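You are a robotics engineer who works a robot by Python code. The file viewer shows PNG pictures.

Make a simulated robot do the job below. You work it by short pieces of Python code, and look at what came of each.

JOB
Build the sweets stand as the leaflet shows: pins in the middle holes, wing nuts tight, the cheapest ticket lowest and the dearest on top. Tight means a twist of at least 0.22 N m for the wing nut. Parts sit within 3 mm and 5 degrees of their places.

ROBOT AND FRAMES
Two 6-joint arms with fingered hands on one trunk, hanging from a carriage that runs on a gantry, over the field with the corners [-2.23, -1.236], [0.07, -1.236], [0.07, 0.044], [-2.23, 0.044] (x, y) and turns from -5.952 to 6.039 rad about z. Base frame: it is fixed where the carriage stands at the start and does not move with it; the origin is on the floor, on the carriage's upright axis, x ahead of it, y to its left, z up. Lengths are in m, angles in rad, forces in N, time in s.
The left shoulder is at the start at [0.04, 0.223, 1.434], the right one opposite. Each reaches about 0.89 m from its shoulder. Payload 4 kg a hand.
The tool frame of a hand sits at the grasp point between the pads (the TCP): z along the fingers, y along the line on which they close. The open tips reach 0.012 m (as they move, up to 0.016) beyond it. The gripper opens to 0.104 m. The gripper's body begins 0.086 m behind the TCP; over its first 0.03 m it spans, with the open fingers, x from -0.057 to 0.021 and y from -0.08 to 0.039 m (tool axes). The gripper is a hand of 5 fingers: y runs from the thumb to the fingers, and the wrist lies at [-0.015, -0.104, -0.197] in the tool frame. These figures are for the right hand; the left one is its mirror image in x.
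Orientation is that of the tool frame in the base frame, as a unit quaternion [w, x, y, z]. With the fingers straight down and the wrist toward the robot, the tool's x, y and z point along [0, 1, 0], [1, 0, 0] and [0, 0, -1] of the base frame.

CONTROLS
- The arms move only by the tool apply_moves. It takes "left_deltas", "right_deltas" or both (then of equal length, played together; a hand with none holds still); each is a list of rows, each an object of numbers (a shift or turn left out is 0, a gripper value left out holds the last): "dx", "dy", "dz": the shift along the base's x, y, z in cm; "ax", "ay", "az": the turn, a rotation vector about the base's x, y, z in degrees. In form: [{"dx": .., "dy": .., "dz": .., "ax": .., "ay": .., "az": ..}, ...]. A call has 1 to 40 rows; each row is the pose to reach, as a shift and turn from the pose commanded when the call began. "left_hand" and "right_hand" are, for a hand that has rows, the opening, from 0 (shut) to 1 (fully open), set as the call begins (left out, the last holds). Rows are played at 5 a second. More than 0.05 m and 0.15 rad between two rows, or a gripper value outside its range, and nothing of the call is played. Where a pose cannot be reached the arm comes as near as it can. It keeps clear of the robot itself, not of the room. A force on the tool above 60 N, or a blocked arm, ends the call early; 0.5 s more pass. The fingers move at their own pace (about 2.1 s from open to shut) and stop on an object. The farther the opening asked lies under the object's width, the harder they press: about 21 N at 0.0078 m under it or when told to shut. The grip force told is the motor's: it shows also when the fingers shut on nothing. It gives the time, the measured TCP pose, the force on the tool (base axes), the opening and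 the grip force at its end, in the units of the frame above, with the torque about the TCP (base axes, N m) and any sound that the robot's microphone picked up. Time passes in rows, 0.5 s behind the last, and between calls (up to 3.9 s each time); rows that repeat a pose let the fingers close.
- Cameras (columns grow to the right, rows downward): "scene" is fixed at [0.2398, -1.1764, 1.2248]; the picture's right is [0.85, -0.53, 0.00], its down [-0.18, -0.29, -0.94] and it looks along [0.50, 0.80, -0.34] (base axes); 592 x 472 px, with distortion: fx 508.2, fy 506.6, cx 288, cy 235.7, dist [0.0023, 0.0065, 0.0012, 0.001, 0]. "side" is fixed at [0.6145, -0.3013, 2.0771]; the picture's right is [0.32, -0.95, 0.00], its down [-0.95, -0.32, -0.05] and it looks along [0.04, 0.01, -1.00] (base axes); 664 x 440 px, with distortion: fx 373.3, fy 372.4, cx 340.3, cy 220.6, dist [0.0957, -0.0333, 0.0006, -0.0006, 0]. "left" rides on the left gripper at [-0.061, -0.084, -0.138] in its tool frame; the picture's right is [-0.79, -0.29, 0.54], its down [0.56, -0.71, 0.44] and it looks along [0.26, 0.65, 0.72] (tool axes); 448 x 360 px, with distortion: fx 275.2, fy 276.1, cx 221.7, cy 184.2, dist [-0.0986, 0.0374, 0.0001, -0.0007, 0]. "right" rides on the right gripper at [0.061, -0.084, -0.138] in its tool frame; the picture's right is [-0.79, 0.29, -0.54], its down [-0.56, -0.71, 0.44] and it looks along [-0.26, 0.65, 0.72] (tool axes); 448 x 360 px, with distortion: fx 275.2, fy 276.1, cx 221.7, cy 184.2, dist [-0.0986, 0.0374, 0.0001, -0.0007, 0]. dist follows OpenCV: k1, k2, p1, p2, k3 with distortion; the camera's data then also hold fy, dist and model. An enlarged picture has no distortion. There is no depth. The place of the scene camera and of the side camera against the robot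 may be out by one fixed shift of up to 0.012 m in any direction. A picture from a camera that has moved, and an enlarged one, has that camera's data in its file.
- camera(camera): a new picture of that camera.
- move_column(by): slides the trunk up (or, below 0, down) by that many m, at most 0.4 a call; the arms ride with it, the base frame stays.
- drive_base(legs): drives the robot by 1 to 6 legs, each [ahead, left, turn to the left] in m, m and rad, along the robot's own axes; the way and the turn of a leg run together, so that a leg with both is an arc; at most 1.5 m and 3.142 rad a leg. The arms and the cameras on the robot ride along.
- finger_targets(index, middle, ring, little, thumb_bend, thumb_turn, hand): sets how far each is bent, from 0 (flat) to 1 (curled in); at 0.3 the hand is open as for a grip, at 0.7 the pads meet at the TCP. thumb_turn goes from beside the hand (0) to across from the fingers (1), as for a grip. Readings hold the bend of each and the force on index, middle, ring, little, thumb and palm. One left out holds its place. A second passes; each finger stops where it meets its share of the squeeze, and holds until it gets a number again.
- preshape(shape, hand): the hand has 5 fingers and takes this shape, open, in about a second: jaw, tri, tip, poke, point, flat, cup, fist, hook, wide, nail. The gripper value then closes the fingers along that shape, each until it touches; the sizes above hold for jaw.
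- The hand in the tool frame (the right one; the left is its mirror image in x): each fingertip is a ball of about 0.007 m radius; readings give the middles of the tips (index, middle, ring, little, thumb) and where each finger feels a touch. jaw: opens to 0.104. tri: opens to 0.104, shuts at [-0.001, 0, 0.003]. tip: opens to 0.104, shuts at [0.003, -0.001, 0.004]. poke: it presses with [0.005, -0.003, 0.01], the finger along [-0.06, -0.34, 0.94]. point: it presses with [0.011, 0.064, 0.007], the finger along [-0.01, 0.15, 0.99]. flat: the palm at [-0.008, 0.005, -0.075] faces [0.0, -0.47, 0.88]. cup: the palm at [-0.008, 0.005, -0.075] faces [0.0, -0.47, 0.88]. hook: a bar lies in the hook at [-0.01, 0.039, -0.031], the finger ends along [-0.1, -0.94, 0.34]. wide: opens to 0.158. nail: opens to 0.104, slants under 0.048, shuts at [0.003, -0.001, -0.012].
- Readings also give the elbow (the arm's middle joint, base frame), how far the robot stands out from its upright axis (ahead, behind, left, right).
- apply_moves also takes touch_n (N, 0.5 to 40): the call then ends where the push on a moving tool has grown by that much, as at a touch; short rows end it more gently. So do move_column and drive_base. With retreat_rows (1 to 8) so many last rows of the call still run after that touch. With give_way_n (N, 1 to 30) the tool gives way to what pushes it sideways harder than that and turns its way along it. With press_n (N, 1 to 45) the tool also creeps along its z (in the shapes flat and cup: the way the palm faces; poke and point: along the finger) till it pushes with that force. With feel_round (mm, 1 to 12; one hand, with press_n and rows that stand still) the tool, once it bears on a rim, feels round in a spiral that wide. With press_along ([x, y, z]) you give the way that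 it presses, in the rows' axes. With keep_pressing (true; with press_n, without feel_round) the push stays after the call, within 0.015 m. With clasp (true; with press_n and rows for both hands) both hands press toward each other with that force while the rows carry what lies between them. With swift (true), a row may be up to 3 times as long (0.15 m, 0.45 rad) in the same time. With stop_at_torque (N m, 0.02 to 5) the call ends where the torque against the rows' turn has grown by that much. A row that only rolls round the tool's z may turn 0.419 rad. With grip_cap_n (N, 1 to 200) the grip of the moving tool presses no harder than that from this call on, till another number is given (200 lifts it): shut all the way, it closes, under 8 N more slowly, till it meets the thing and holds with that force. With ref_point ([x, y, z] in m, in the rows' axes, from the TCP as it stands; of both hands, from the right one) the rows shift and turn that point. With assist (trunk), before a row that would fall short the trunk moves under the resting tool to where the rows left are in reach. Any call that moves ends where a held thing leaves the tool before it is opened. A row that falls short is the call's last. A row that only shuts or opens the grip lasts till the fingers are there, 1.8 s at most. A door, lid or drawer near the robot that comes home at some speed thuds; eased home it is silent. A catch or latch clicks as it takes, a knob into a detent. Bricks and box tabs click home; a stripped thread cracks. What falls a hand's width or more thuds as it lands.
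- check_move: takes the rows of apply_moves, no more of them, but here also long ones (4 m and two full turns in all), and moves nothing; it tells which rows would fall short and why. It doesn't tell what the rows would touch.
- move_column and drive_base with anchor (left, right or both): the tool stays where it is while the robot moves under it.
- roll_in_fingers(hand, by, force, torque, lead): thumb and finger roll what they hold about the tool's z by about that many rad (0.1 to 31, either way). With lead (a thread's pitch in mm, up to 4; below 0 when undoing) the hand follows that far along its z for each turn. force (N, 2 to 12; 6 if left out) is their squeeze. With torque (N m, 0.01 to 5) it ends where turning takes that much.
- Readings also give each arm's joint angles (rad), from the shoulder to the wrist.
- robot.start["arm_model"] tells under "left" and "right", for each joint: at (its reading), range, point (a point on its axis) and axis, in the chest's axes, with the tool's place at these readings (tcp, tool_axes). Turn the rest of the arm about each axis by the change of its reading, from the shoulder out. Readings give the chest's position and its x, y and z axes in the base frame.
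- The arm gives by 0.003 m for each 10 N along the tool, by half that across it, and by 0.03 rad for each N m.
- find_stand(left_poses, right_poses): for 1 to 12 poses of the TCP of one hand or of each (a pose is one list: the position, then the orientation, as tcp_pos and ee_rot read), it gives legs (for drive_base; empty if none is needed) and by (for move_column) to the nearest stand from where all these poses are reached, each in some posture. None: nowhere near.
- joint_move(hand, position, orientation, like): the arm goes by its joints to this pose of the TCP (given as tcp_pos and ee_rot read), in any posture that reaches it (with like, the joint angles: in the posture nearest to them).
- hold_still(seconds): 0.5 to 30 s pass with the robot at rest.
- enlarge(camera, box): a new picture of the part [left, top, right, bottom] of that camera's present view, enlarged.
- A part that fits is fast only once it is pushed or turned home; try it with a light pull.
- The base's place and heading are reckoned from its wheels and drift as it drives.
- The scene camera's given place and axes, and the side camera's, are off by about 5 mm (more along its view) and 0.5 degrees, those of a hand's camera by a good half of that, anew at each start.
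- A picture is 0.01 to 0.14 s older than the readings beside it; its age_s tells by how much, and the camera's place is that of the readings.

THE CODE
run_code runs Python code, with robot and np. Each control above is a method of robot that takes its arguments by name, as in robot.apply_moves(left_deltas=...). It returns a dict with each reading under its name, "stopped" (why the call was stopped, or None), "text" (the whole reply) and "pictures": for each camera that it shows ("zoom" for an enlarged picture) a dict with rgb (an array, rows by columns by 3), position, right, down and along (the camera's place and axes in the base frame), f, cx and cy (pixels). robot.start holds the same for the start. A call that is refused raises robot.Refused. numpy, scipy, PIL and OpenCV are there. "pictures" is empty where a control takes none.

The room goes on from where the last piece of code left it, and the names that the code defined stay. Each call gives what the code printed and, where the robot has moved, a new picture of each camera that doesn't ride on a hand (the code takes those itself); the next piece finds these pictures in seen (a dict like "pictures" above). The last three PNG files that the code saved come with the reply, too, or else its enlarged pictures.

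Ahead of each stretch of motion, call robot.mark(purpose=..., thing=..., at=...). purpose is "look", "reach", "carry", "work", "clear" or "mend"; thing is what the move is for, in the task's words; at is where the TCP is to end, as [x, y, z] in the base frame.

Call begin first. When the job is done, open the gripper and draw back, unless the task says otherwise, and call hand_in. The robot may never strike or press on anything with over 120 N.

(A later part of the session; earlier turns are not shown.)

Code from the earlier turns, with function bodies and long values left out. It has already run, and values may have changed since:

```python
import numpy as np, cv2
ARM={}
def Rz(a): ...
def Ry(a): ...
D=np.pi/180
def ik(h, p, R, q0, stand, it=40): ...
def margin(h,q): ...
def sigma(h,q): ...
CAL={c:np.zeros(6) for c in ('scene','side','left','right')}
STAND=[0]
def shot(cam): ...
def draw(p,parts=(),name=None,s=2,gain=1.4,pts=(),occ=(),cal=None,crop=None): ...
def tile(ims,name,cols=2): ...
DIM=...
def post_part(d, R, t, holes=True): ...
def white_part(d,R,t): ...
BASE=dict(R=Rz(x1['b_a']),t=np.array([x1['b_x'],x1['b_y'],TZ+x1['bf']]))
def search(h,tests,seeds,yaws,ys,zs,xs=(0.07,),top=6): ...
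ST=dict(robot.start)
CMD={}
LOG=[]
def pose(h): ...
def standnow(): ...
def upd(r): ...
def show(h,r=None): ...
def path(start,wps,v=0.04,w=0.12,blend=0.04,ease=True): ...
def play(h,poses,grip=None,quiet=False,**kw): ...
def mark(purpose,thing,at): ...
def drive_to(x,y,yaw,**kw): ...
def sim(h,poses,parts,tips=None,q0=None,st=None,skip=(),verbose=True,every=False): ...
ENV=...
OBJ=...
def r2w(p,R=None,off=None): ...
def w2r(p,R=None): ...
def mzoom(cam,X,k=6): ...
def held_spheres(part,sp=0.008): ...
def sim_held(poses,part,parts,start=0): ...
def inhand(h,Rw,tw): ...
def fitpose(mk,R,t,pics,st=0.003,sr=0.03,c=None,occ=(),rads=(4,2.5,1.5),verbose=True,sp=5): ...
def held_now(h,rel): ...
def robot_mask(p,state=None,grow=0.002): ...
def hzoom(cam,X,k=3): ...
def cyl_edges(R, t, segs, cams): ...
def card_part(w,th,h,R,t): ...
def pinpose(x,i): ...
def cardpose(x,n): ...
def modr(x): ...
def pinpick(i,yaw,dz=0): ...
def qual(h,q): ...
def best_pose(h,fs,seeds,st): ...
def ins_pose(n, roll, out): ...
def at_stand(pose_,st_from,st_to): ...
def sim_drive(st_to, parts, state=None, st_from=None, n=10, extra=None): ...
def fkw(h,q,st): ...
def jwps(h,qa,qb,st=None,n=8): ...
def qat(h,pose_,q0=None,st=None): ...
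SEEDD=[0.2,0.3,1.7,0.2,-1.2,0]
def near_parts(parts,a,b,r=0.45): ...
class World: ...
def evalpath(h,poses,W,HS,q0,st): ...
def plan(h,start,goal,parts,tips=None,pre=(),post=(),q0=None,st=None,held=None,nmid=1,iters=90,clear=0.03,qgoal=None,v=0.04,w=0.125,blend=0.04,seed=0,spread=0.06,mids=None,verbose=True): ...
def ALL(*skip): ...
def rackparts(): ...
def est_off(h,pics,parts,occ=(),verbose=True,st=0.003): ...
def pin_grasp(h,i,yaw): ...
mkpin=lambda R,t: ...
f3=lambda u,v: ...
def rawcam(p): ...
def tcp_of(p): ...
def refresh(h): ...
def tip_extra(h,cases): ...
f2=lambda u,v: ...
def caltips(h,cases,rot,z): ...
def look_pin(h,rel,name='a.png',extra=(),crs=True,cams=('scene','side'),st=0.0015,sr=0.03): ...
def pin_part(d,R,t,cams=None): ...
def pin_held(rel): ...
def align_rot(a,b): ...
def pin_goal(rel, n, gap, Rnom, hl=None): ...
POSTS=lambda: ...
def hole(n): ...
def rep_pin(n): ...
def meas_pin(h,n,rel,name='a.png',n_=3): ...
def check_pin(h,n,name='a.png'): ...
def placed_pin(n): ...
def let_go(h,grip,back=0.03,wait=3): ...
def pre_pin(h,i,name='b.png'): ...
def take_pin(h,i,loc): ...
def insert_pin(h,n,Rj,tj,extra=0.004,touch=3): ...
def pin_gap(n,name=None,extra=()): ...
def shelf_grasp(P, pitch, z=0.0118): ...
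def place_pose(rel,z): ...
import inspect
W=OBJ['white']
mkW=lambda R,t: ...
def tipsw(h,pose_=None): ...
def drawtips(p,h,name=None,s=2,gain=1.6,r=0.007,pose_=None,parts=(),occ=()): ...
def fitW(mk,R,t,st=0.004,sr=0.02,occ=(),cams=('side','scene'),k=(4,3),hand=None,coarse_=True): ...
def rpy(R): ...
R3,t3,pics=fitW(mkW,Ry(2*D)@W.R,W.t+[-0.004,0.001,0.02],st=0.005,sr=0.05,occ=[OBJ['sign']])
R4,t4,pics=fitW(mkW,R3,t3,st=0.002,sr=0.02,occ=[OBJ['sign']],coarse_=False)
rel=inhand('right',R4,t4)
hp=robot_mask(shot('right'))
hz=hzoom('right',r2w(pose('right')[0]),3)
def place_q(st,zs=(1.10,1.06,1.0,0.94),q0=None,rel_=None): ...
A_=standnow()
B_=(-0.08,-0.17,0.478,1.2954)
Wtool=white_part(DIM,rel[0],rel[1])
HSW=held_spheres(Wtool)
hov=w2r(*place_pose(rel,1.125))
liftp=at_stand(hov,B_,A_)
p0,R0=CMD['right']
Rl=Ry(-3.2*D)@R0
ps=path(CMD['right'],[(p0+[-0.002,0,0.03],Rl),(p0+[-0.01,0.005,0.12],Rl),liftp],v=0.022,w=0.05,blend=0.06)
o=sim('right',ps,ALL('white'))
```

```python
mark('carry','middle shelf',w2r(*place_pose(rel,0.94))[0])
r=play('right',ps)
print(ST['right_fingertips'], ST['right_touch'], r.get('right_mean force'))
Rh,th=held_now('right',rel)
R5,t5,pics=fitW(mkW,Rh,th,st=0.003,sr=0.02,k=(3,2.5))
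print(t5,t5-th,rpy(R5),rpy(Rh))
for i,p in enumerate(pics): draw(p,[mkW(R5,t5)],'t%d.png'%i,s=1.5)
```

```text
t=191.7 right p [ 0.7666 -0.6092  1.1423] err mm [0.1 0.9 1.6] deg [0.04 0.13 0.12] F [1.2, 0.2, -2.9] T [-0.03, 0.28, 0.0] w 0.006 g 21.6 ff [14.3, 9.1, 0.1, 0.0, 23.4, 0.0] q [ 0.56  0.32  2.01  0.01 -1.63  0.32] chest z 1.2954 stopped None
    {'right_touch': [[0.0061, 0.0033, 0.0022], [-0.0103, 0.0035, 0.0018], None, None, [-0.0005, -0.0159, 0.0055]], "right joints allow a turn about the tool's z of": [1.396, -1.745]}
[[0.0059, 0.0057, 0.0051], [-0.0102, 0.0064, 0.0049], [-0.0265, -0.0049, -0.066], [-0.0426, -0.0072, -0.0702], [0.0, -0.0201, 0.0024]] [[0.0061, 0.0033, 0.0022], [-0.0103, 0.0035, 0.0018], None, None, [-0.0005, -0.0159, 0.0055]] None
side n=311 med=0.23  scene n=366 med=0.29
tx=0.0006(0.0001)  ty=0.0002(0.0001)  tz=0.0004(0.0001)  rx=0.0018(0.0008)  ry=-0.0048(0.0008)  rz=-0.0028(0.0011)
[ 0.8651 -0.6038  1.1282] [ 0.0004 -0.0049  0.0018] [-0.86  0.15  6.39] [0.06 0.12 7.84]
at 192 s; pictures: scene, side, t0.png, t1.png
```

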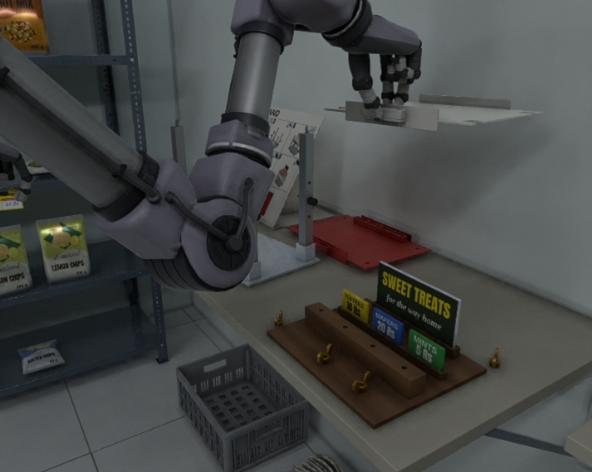

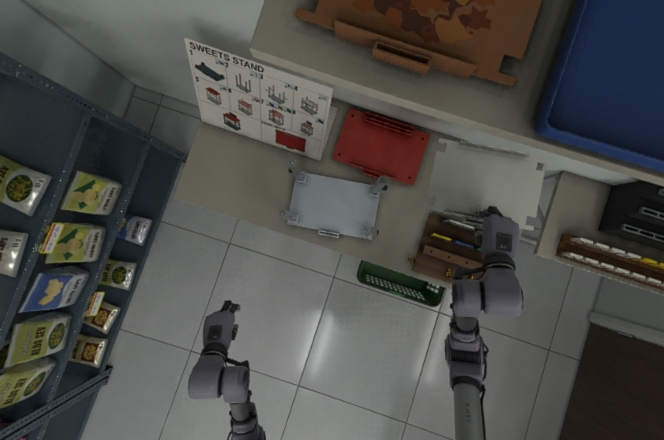

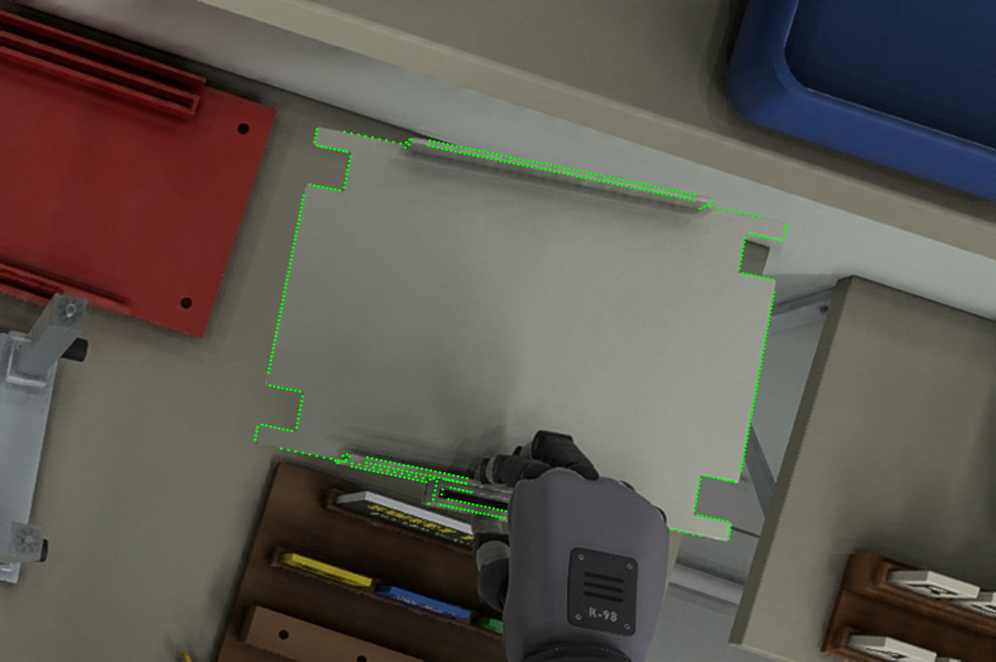

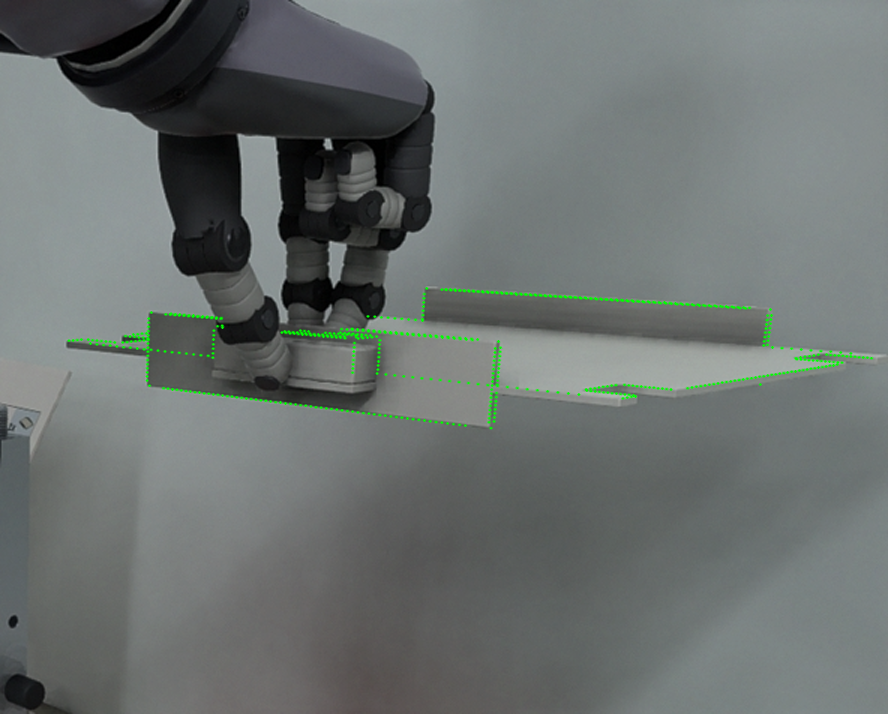

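```python
r=drive_to(*B_[:3]); CAL['off%d'%STAND[0]]=np.array([0.003,-0.004,0.002]); show('right')
print(ST['right_fingertips'], ST['right_touch'])
Rh,th=held_now('right',rel)
R5,t5,pics=fitW(mkW,Rh,th,st=0.003,sr=0.02,k=(3,2.5))
print(t5,t5-th,rpy(R5),rpy(Rh), BASE['t'], rpy(BASE['R']))
for i,p in enumerate(pics): draw(p,[mkW(R5,t5)]+[OBJ['P'+n] for n in ('FL','FR','BL','BR')],'t%d.png'%i,s=2)
```

```text
stand [-0.0843 -0.1587  0.479   1.2958] [-0.0825, -0.1598, 0.478] None
t=194.5 right p [ 0.6178 -0.2439  1.1414] err mm [0. 0. 0.] deg [0. 0. 0.] F [0.5, -0.6, -2.4] T [-0.03, 0.22, 0.0] w 0.0059 g 21.7 ff [14.6, 9.2, 0.0, 0.0, 23.4, 0.0] q [ 0.56  0.32  2.01  0.02 -1.63  0.32] chest z 1.2958 stopped None
    {'right_touch': [[0.006, 0.0041, 0.0019], [-0.0098, 0.0032, 0.0029], None, None, [-0.0003, -0.0164, 0.005]]}
[[0.0059, 0.0057, 0.0051], [-0.0102, 0.0064, 0.0049], [-0.0265, -0.0049, -0.066], [-0.0426, -0.0072, -0.0702], [0.0, -0.0201, 0.0024]] [[0.006, 0.0041, 0.0019], [-0.0098, 0.0032, 0.0029], None, None, [-0.0003, -0.0164, 0.005]]
side n=315 med=0.18  scene n=260 med=0.40
tx=0.0000(0.0001)  ty=0.0001(0.0001)  tz=0.0003(0.0001)  rx=-0.0020(0.0012)  ry=-0.0032(0.0015)  rz=0.0010(0.0011)
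[ 0.7139 -0.2364  1.1267] [-0.0024 -0.0024  0.0013] [0.1  0.73 7.24] [0.19 0.11 8.13] [ 0.7203 -0.247   0.8019] [0.   0.   7.67]
at 194 s; pictures: scene, side, t0.png, t1.png
```

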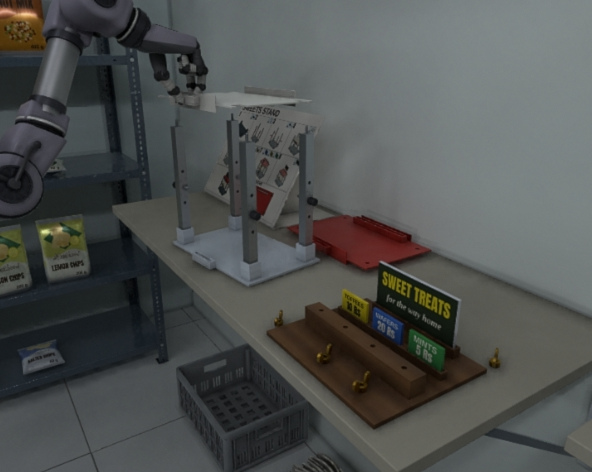

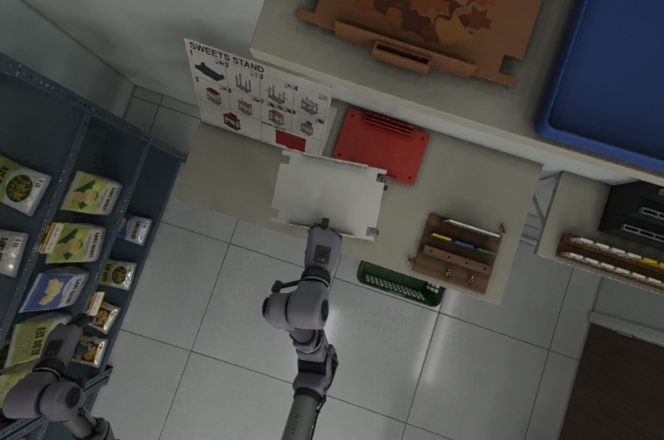

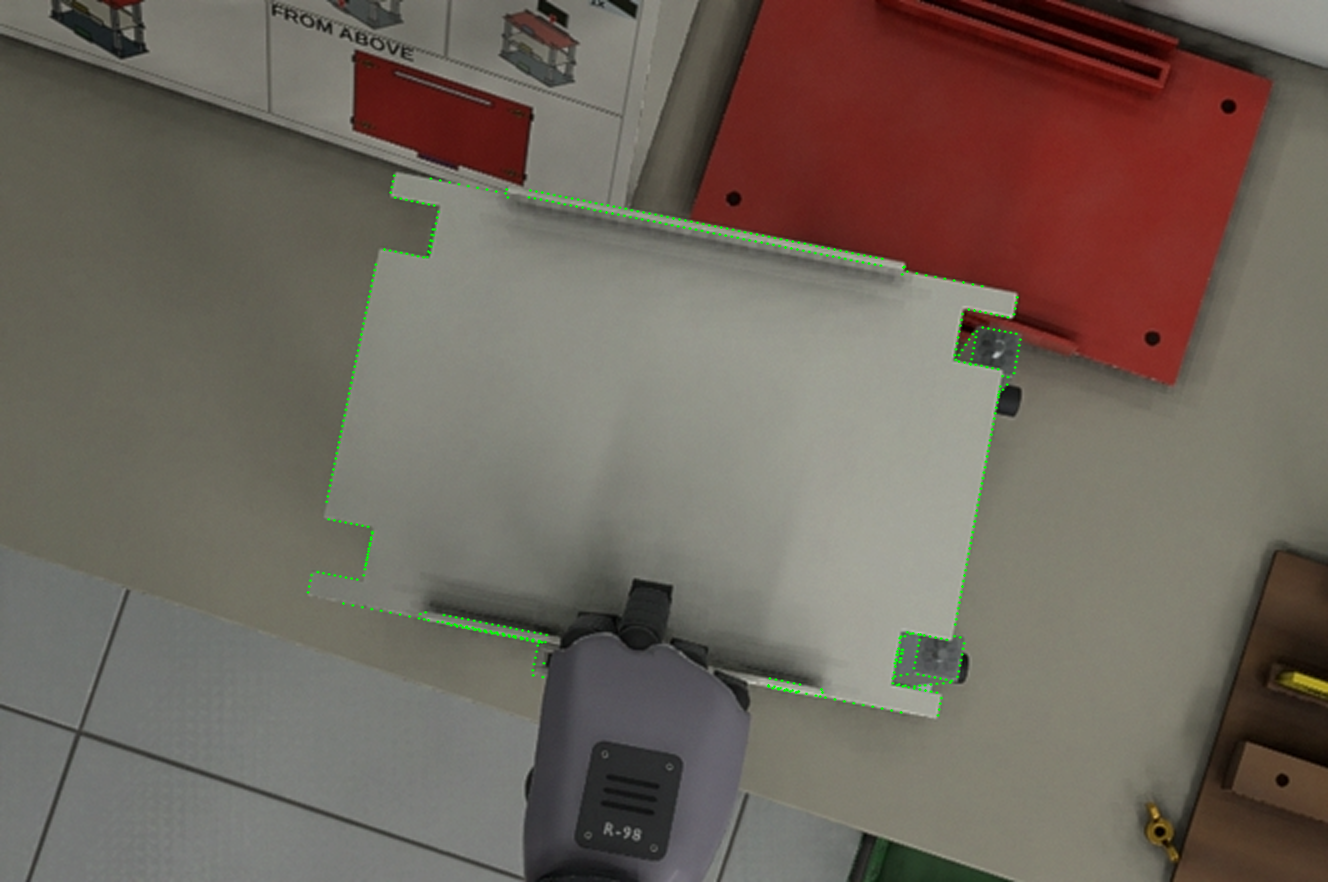

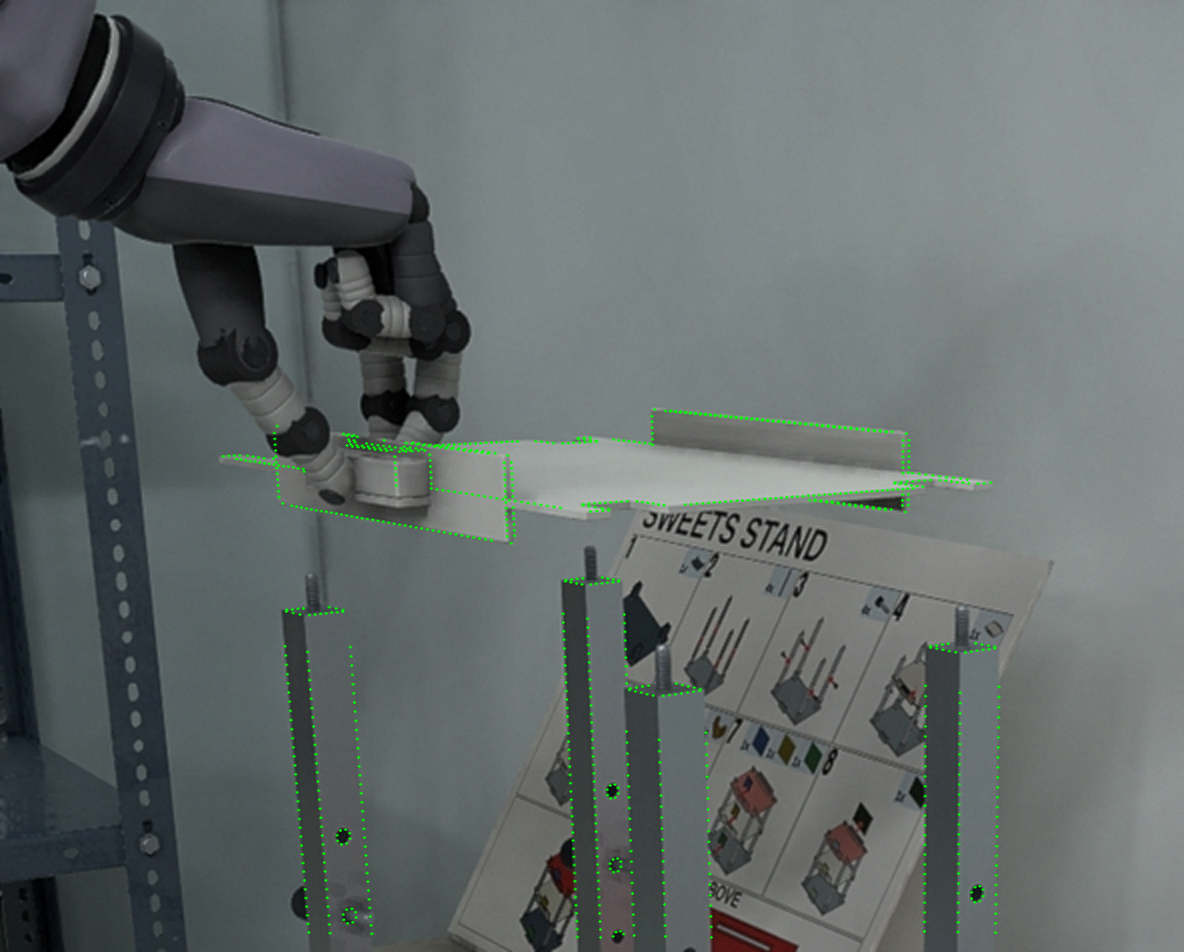

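```python
NS=('FL','FR','BL','BR'); LOC=dict(FL=(-0.07,0.125),FR=(-0.07,-0.125),BL=(0.07,0.125),BR=(0.07,-0.125))
def ptop(n,z=0.26): P=OBJ['P'+n]; return P.t+P.R@np.array([0,0,z])
for n in NS: print(n,((ptop(n)-BASE['t'])@BASE['R'])[:2]-LOC[n],ptop(n)[2],rpy(OBJ['P'+n].R))
sc=[mzoom('scene',ptop(n,0.235),6) for n in ('FL','FR','BR')]; sd=[mzoom('side',ptop('FR')*0.5+ptop('BR')*0.5,6)]
Wn=mkW(R5,t5)
for n in NS:
    P=OBJ['P'+n]; oc=[Wn]+[OBJ['P'+m] for m in NS if m!=n]
    R_,t_=fitpose(lambda R,t:post_part(DIM,R,t),P.R,P.t,sc+sd+pics,st=np.array([0.0002,0.0002,0.0003]),sr=np.array([0.004,0.004,0.01]),occ=oc,verbose=False)
    tp=t_+R_@np.array([0,0,0.26]); print(n,(((tp-BASE['t'])@BASE['R'])[:2]-LOC[n])*1000,tp[2])
tile([draw(p,[OBJ['P'+n] for n in NS],None,s=1.5,occ=[Wn]) for p in sc+sd],'t.png')
```

```text
FL [0.0005 0.0013] 1.067129126679203 [-0.25  0.13  7.15]
FR [0.0005 0.0004] 1.0671665654659024 [-0.09  0.09  6.88]
BL [0.0004 0.0006] 1.0671620987620063 [-0.07  0.09  7.22]
BR [0.0002 0.0001] 1.0672036303361072 [-0.04  0.05  7.39]
FL [0.3777 1.1076] 1.0671678748400653
FR [0.4387 0.2763] 1.067198359803955
BL [0.2873 0.5117] 1.0671941710764041
BR [0.2368 0.163 ] 1.0672284923838604
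at 194 s; pictures: t.png
```

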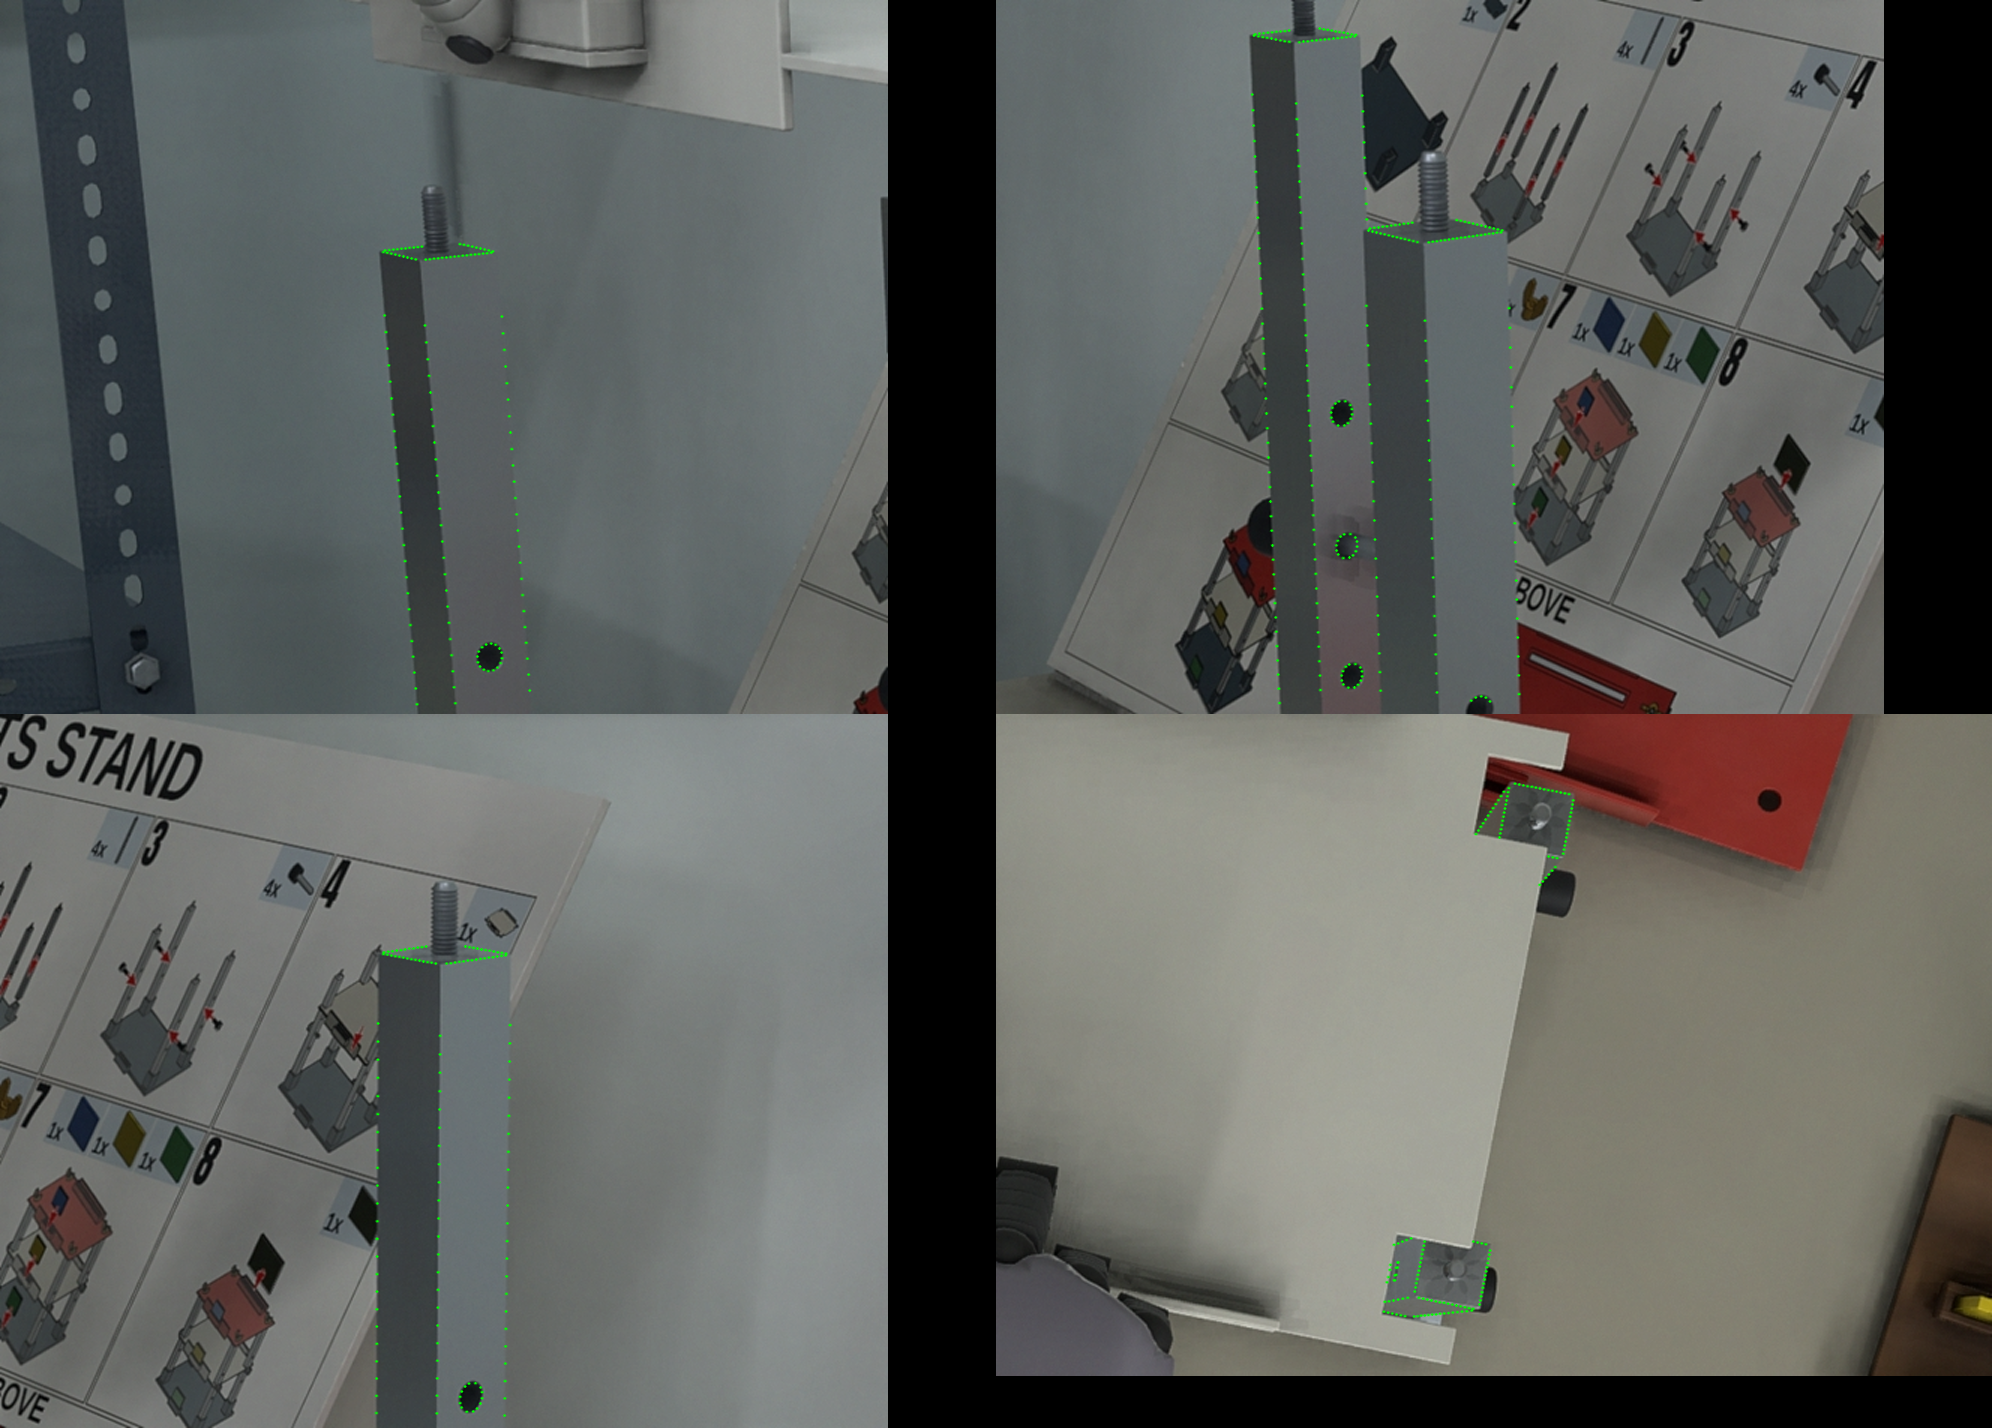

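```python
def move_obj(h,Rc,tc,Rt,tt,base=None):
    # hand pose that takes the held thing from (Rc,tc) to (Rt,tt), both in world
    p,R=r2w(*(CMD[h] if base is None else base)); Q=Rt@Rc.T
    return w2r(tt+Q@(p-tc),Q@R)
CT=BASE['t']+BASE['R']@np.array([0.0003,0.0004,0])
def wtarget(z): return BASE['R'],np.array([CT[0],CT[1],z])
# the yaw may still be ringing: split the difference with the mean in-hand pose
Rm=Rz(0.3*D)@R5
g1=move_obj('right',Rm,t5,*wtarget(1.10)); g2=move_obj('right',Rm,t5,*wtarget(1.076))
ps=path(CMD['right'],[g1,g2],v=0.012,w=0.03,blend=0.015)
print(len(ps)); r=play('right',ps+[g2]*2)
R6,t6,pics=fitW(mkW,*wtarget(1.076),st=0.002,sr=0.01,k=(3.5,2.8),occ=[OBJ['P'+n] for n in NS])
def wrep(R,t,z=None): print('shelf off (base frame) mm',((t-CT)@BASE['R'])[:2]*1000,'z',round(t[2],4),'rpy',rpy(BASE['R'].T@R))
wrep(R6,t6)
for i,p in enumerate(pics): draw(p,[],'t%d.png'%i,s=2)
```

```text
7
t=196.3 right p [ 0.6258 -0.2531  1.0979] err mm [0. 0. 0.] deg [0. 0. 0.] F [-0.4, -0.4, -0.9] T [-0.01, -0.02, 0.01] w 0.0 g 7.5 ff [0.0, 0.1, 0.0, 0.0, 0.0, 0.0] q [ 0.44  0.37  1.99  0.03 -1.47  0.38] chest z 1.2958 stopped stopped in row 8 (right hand): the held thing left the tool; the commanded pose is now the measured one
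    {"right joints allow a turn about the tool's z of": [1.571, -1.92], 'stopped in row 8 (right hand)': 'the held thing left the tool; the commanded pose is now the measured one'}
side n=169 med=0.58  scene n=113 med=0.51
tx=0.0007(0.0002)  ty=0.0008(0.0007)  tz=-0.0006(0.0002)  rx=-0.0000(0.0024)  ry=0.0067(0.0022)  rz=-0.0044(0.0023)
shelf off (base frame) mm [-0.6147 -1.3801] z 1.0685 rpy [ 0.45  1.57 -0.47]
at 196 s; pictures: scene, side, t0.png, t1.png
```

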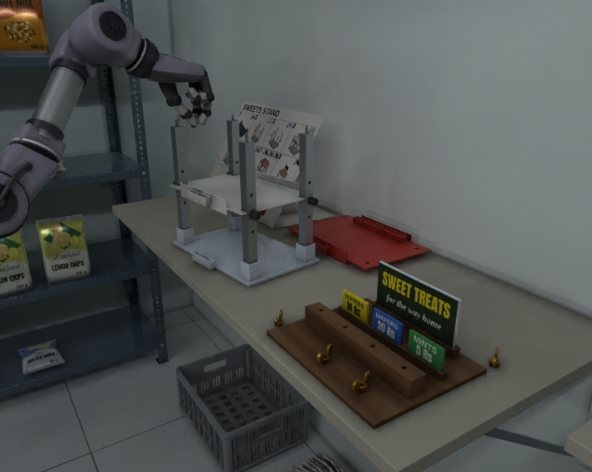

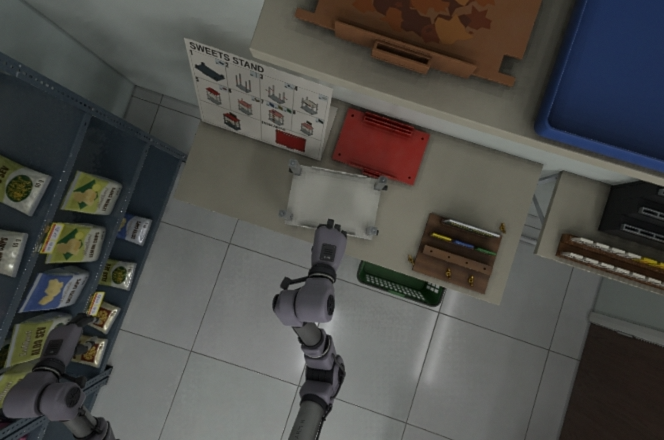

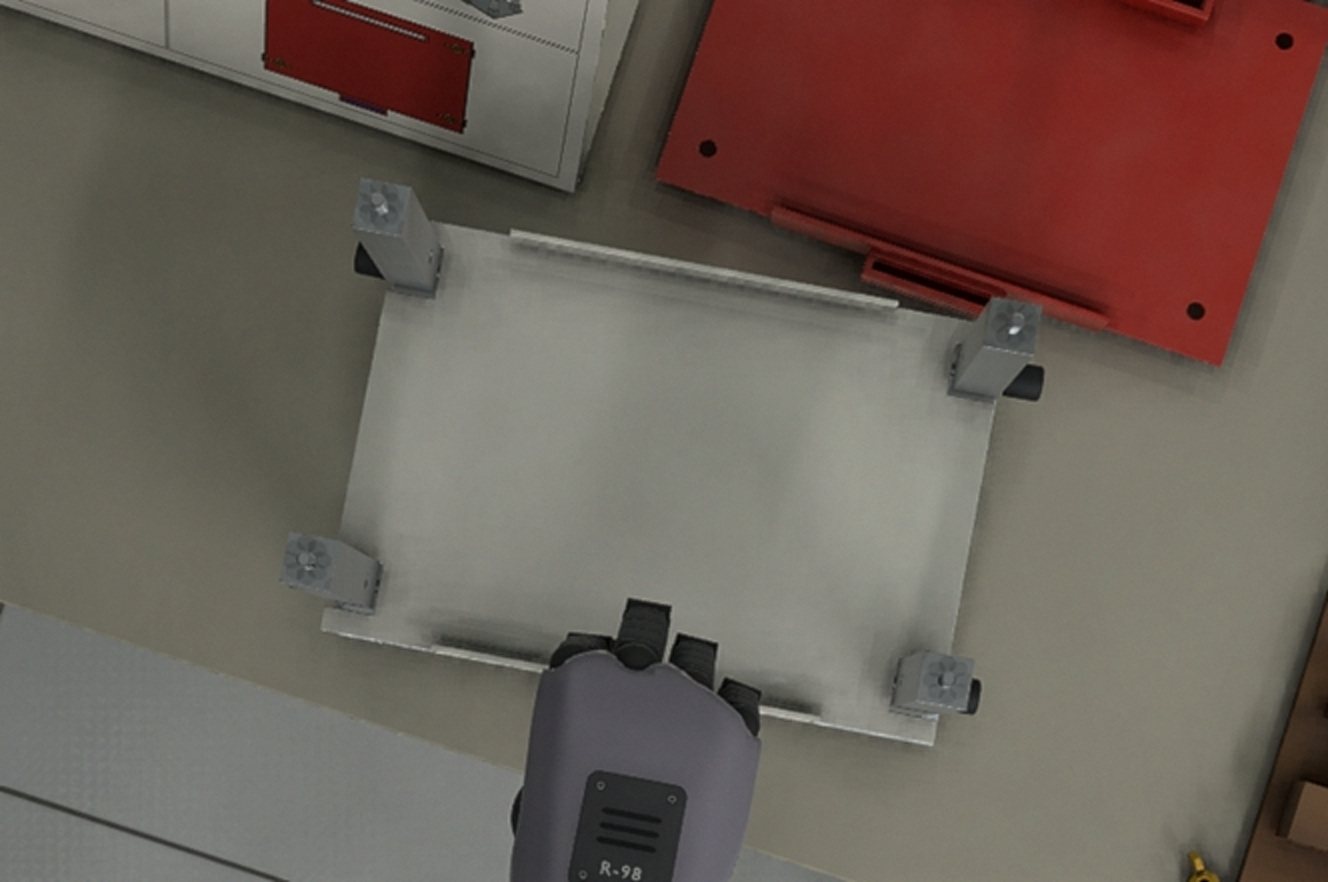

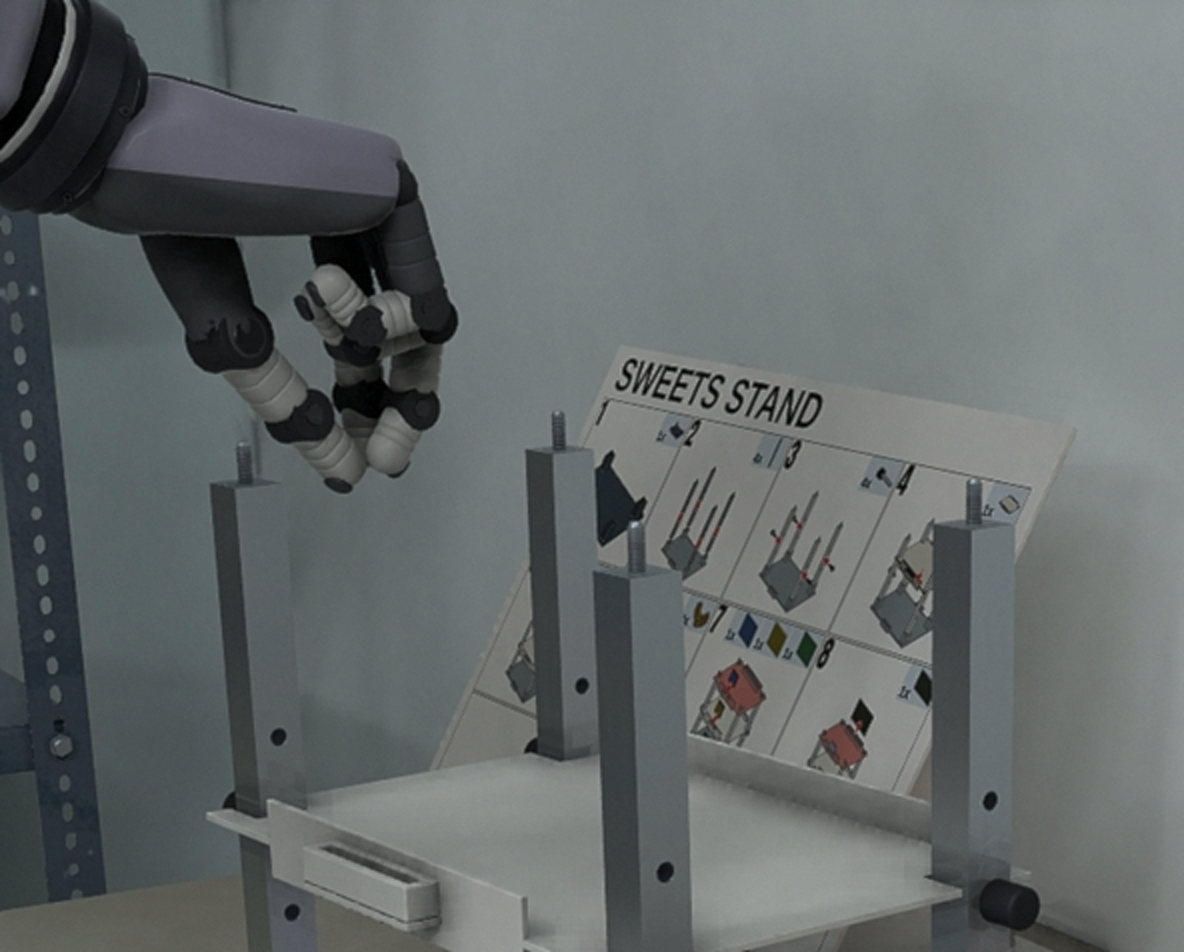

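```python
print(LOG[-1]['text'][:1500])
PO=[OBJ['P'+n] for n in NS]
R6,t6,pics=fitW(mkW,*wtarget(0.94),st=0.002,sr=0.01,k=(4,3),occ=PO)
wrep(R6,t6)
W6=mkW(R6,t6)
for i,p in enumerate(pics): draw(p,[W6]+PO+[OBJ['base']],'t%d.png'%i,s=2)
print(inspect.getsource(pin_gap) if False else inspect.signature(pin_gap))
```

```text
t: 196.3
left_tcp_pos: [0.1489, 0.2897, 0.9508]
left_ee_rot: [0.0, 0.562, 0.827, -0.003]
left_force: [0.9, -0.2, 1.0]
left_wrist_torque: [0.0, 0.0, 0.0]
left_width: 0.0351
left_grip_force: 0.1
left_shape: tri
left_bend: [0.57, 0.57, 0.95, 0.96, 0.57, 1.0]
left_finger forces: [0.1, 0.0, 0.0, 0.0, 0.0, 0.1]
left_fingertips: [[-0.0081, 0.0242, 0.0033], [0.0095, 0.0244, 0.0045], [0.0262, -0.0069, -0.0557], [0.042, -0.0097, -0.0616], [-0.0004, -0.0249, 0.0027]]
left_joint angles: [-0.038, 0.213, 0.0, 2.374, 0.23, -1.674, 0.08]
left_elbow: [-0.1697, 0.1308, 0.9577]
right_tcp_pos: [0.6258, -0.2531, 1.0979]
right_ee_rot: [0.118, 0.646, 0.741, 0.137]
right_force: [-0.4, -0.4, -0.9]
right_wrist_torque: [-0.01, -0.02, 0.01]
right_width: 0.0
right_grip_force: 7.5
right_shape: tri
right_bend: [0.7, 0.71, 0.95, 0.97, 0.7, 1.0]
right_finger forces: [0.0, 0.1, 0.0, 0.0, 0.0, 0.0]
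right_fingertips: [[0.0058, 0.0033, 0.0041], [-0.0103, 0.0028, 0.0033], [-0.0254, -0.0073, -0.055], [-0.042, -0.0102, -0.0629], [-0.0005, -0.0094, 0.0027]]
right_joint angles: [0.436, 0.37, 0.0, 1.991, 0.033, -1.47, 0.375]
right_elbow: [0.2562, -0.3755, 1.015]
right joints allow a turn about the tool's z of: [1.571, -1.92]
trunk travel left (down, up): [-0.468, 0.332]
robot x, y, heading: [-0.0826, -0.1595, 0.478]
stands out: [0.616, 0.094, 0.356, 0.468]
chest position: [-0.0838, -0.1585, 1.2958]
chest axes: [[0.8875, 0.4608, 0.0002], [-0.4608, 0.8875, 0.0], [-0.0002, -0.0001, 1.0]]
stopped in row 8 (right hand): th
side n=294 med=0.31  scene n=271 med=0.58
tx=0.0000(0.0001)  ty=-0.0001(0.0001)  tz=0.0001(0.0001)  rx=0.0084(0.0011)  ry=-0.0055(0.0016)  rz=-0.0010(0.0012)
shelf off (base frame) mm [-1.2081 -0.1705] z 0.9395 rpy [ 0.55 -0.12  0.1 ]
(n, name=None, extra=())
at 196 s; pictures: t0.png, t1.png
```

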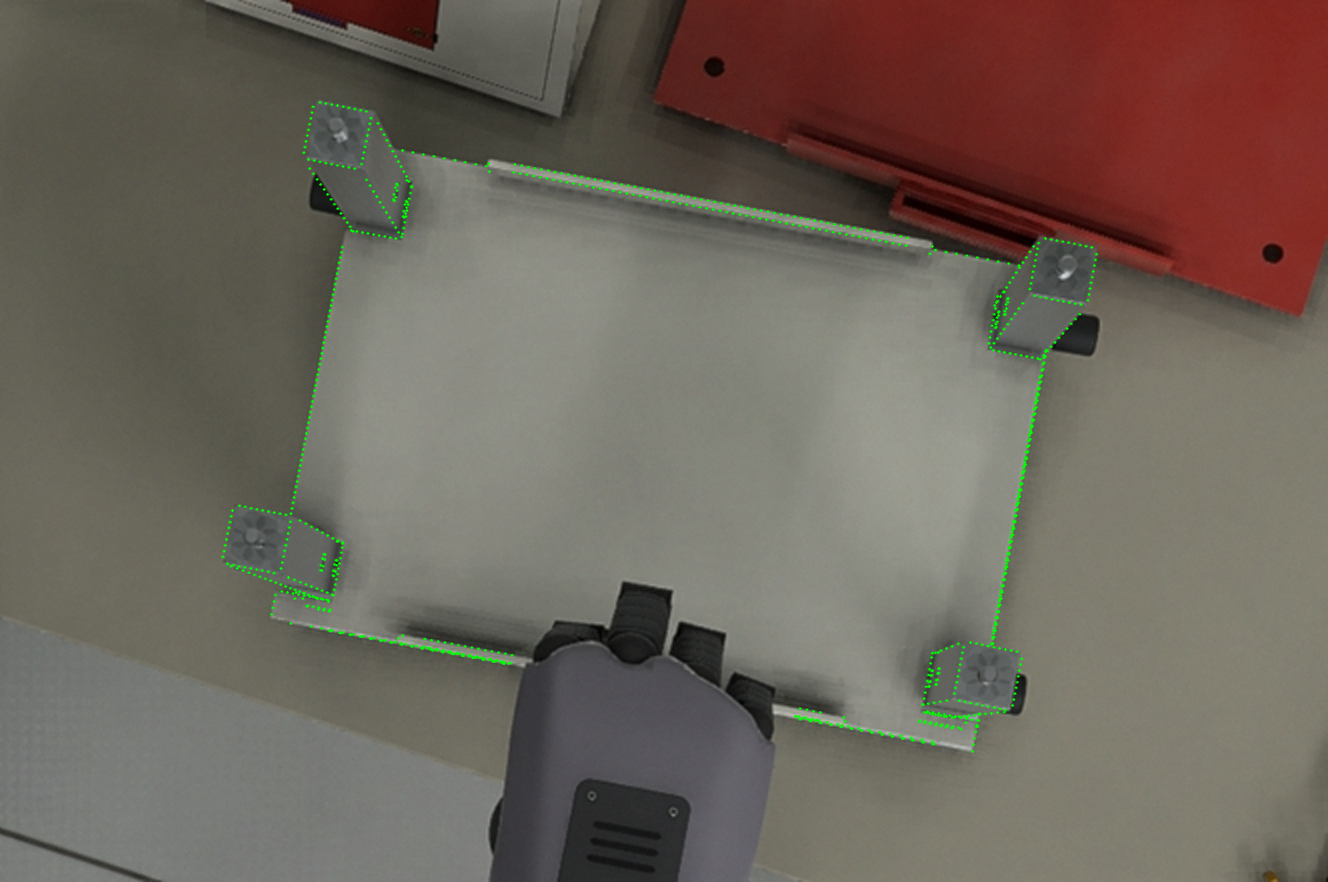

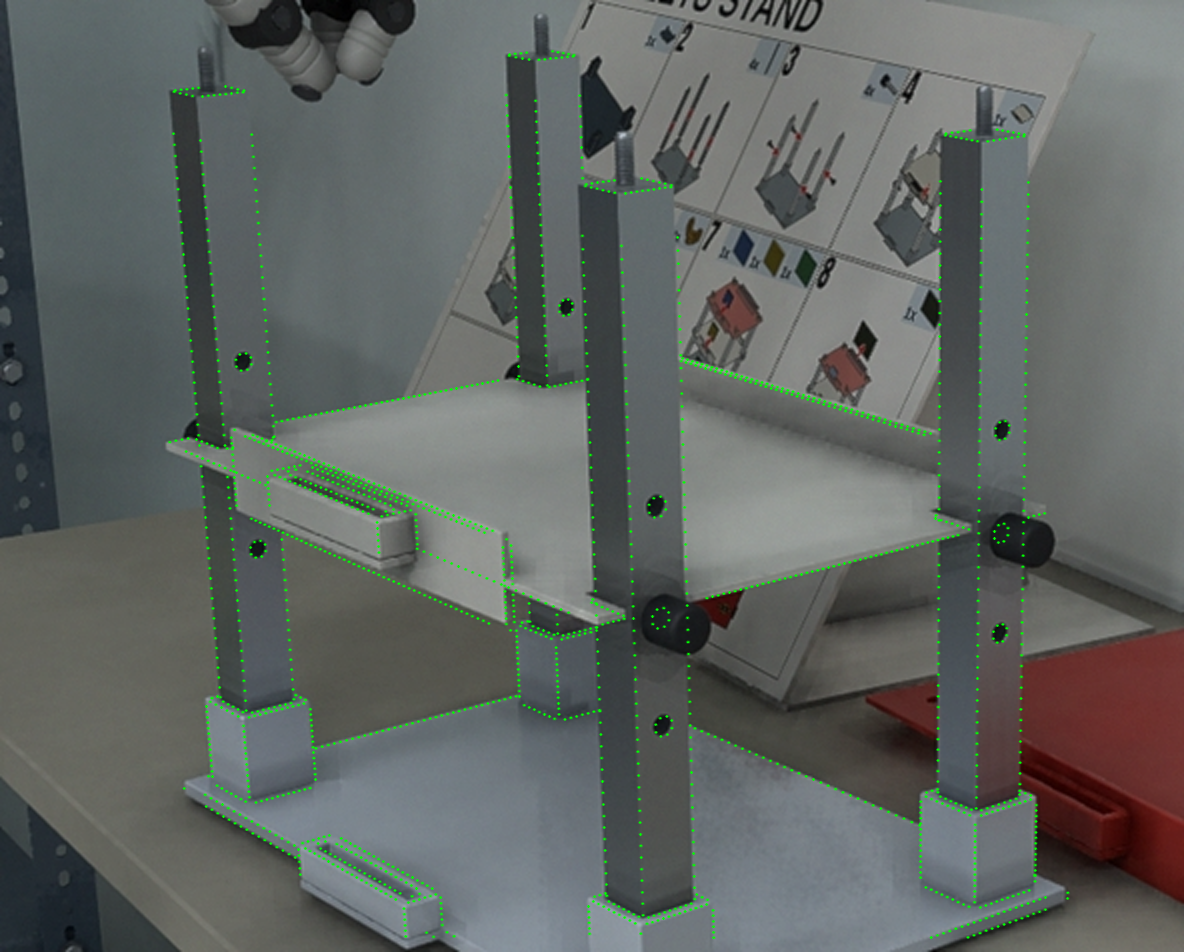

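```python
print(LOG[-1]['text'][1450:])
zs=[mzoom('scene',hole(n)[0] if isinstance(hole(n),tuple) else hole(n),6) for n in ('FL','FR','BR')]
R7,t7=fitpose(mkW,BASE['R'],np.array([t6[0],t6[1],0.9402]),zs+pics,st=0.002,sr=0.01,occ=PO,rads=(3,2,1.5)); wrep(R7,t7)
W7=mkW(R7,t7)
tile([draw(p,[W7],None,s=1.6,occ=PO,gain=1.8) for p in zs],'t.png')
for n in NS:
    try: print(n,pin_gap(n,extra=[W7]))
    except Exception as e: print(n,e)
```

```text
, -0.0001, 1.0]]
stopped in row 8 (right hand): the held thing left the tool; the commanded pose is now the measured one
scene n=295 med=0.32  scene n=291 med=0.30  scene n=163 med=0.14  side n=295 med=0.23  scene n=280 med=0.32
tx=-0.0001(0.0001)  ty=0.0001(0.0001)  tz=0.0001(0.0000)  rx=0.0011(0.0003)  ry=-0.0009(0.0004)  rz=0.0020(0.0007)
shelf off (base frame) mm [-1.278  -0.1046] z 0.9403 rpy [ 0.06 -0.06  0.11]
FL 'Part' object is not subscriptable
FR 'Part' object is not subscriptable
BL 'Part' object is not subscriptable
BR 'Part' object is not subscriptable
at 196 s; pictures: t.png
```

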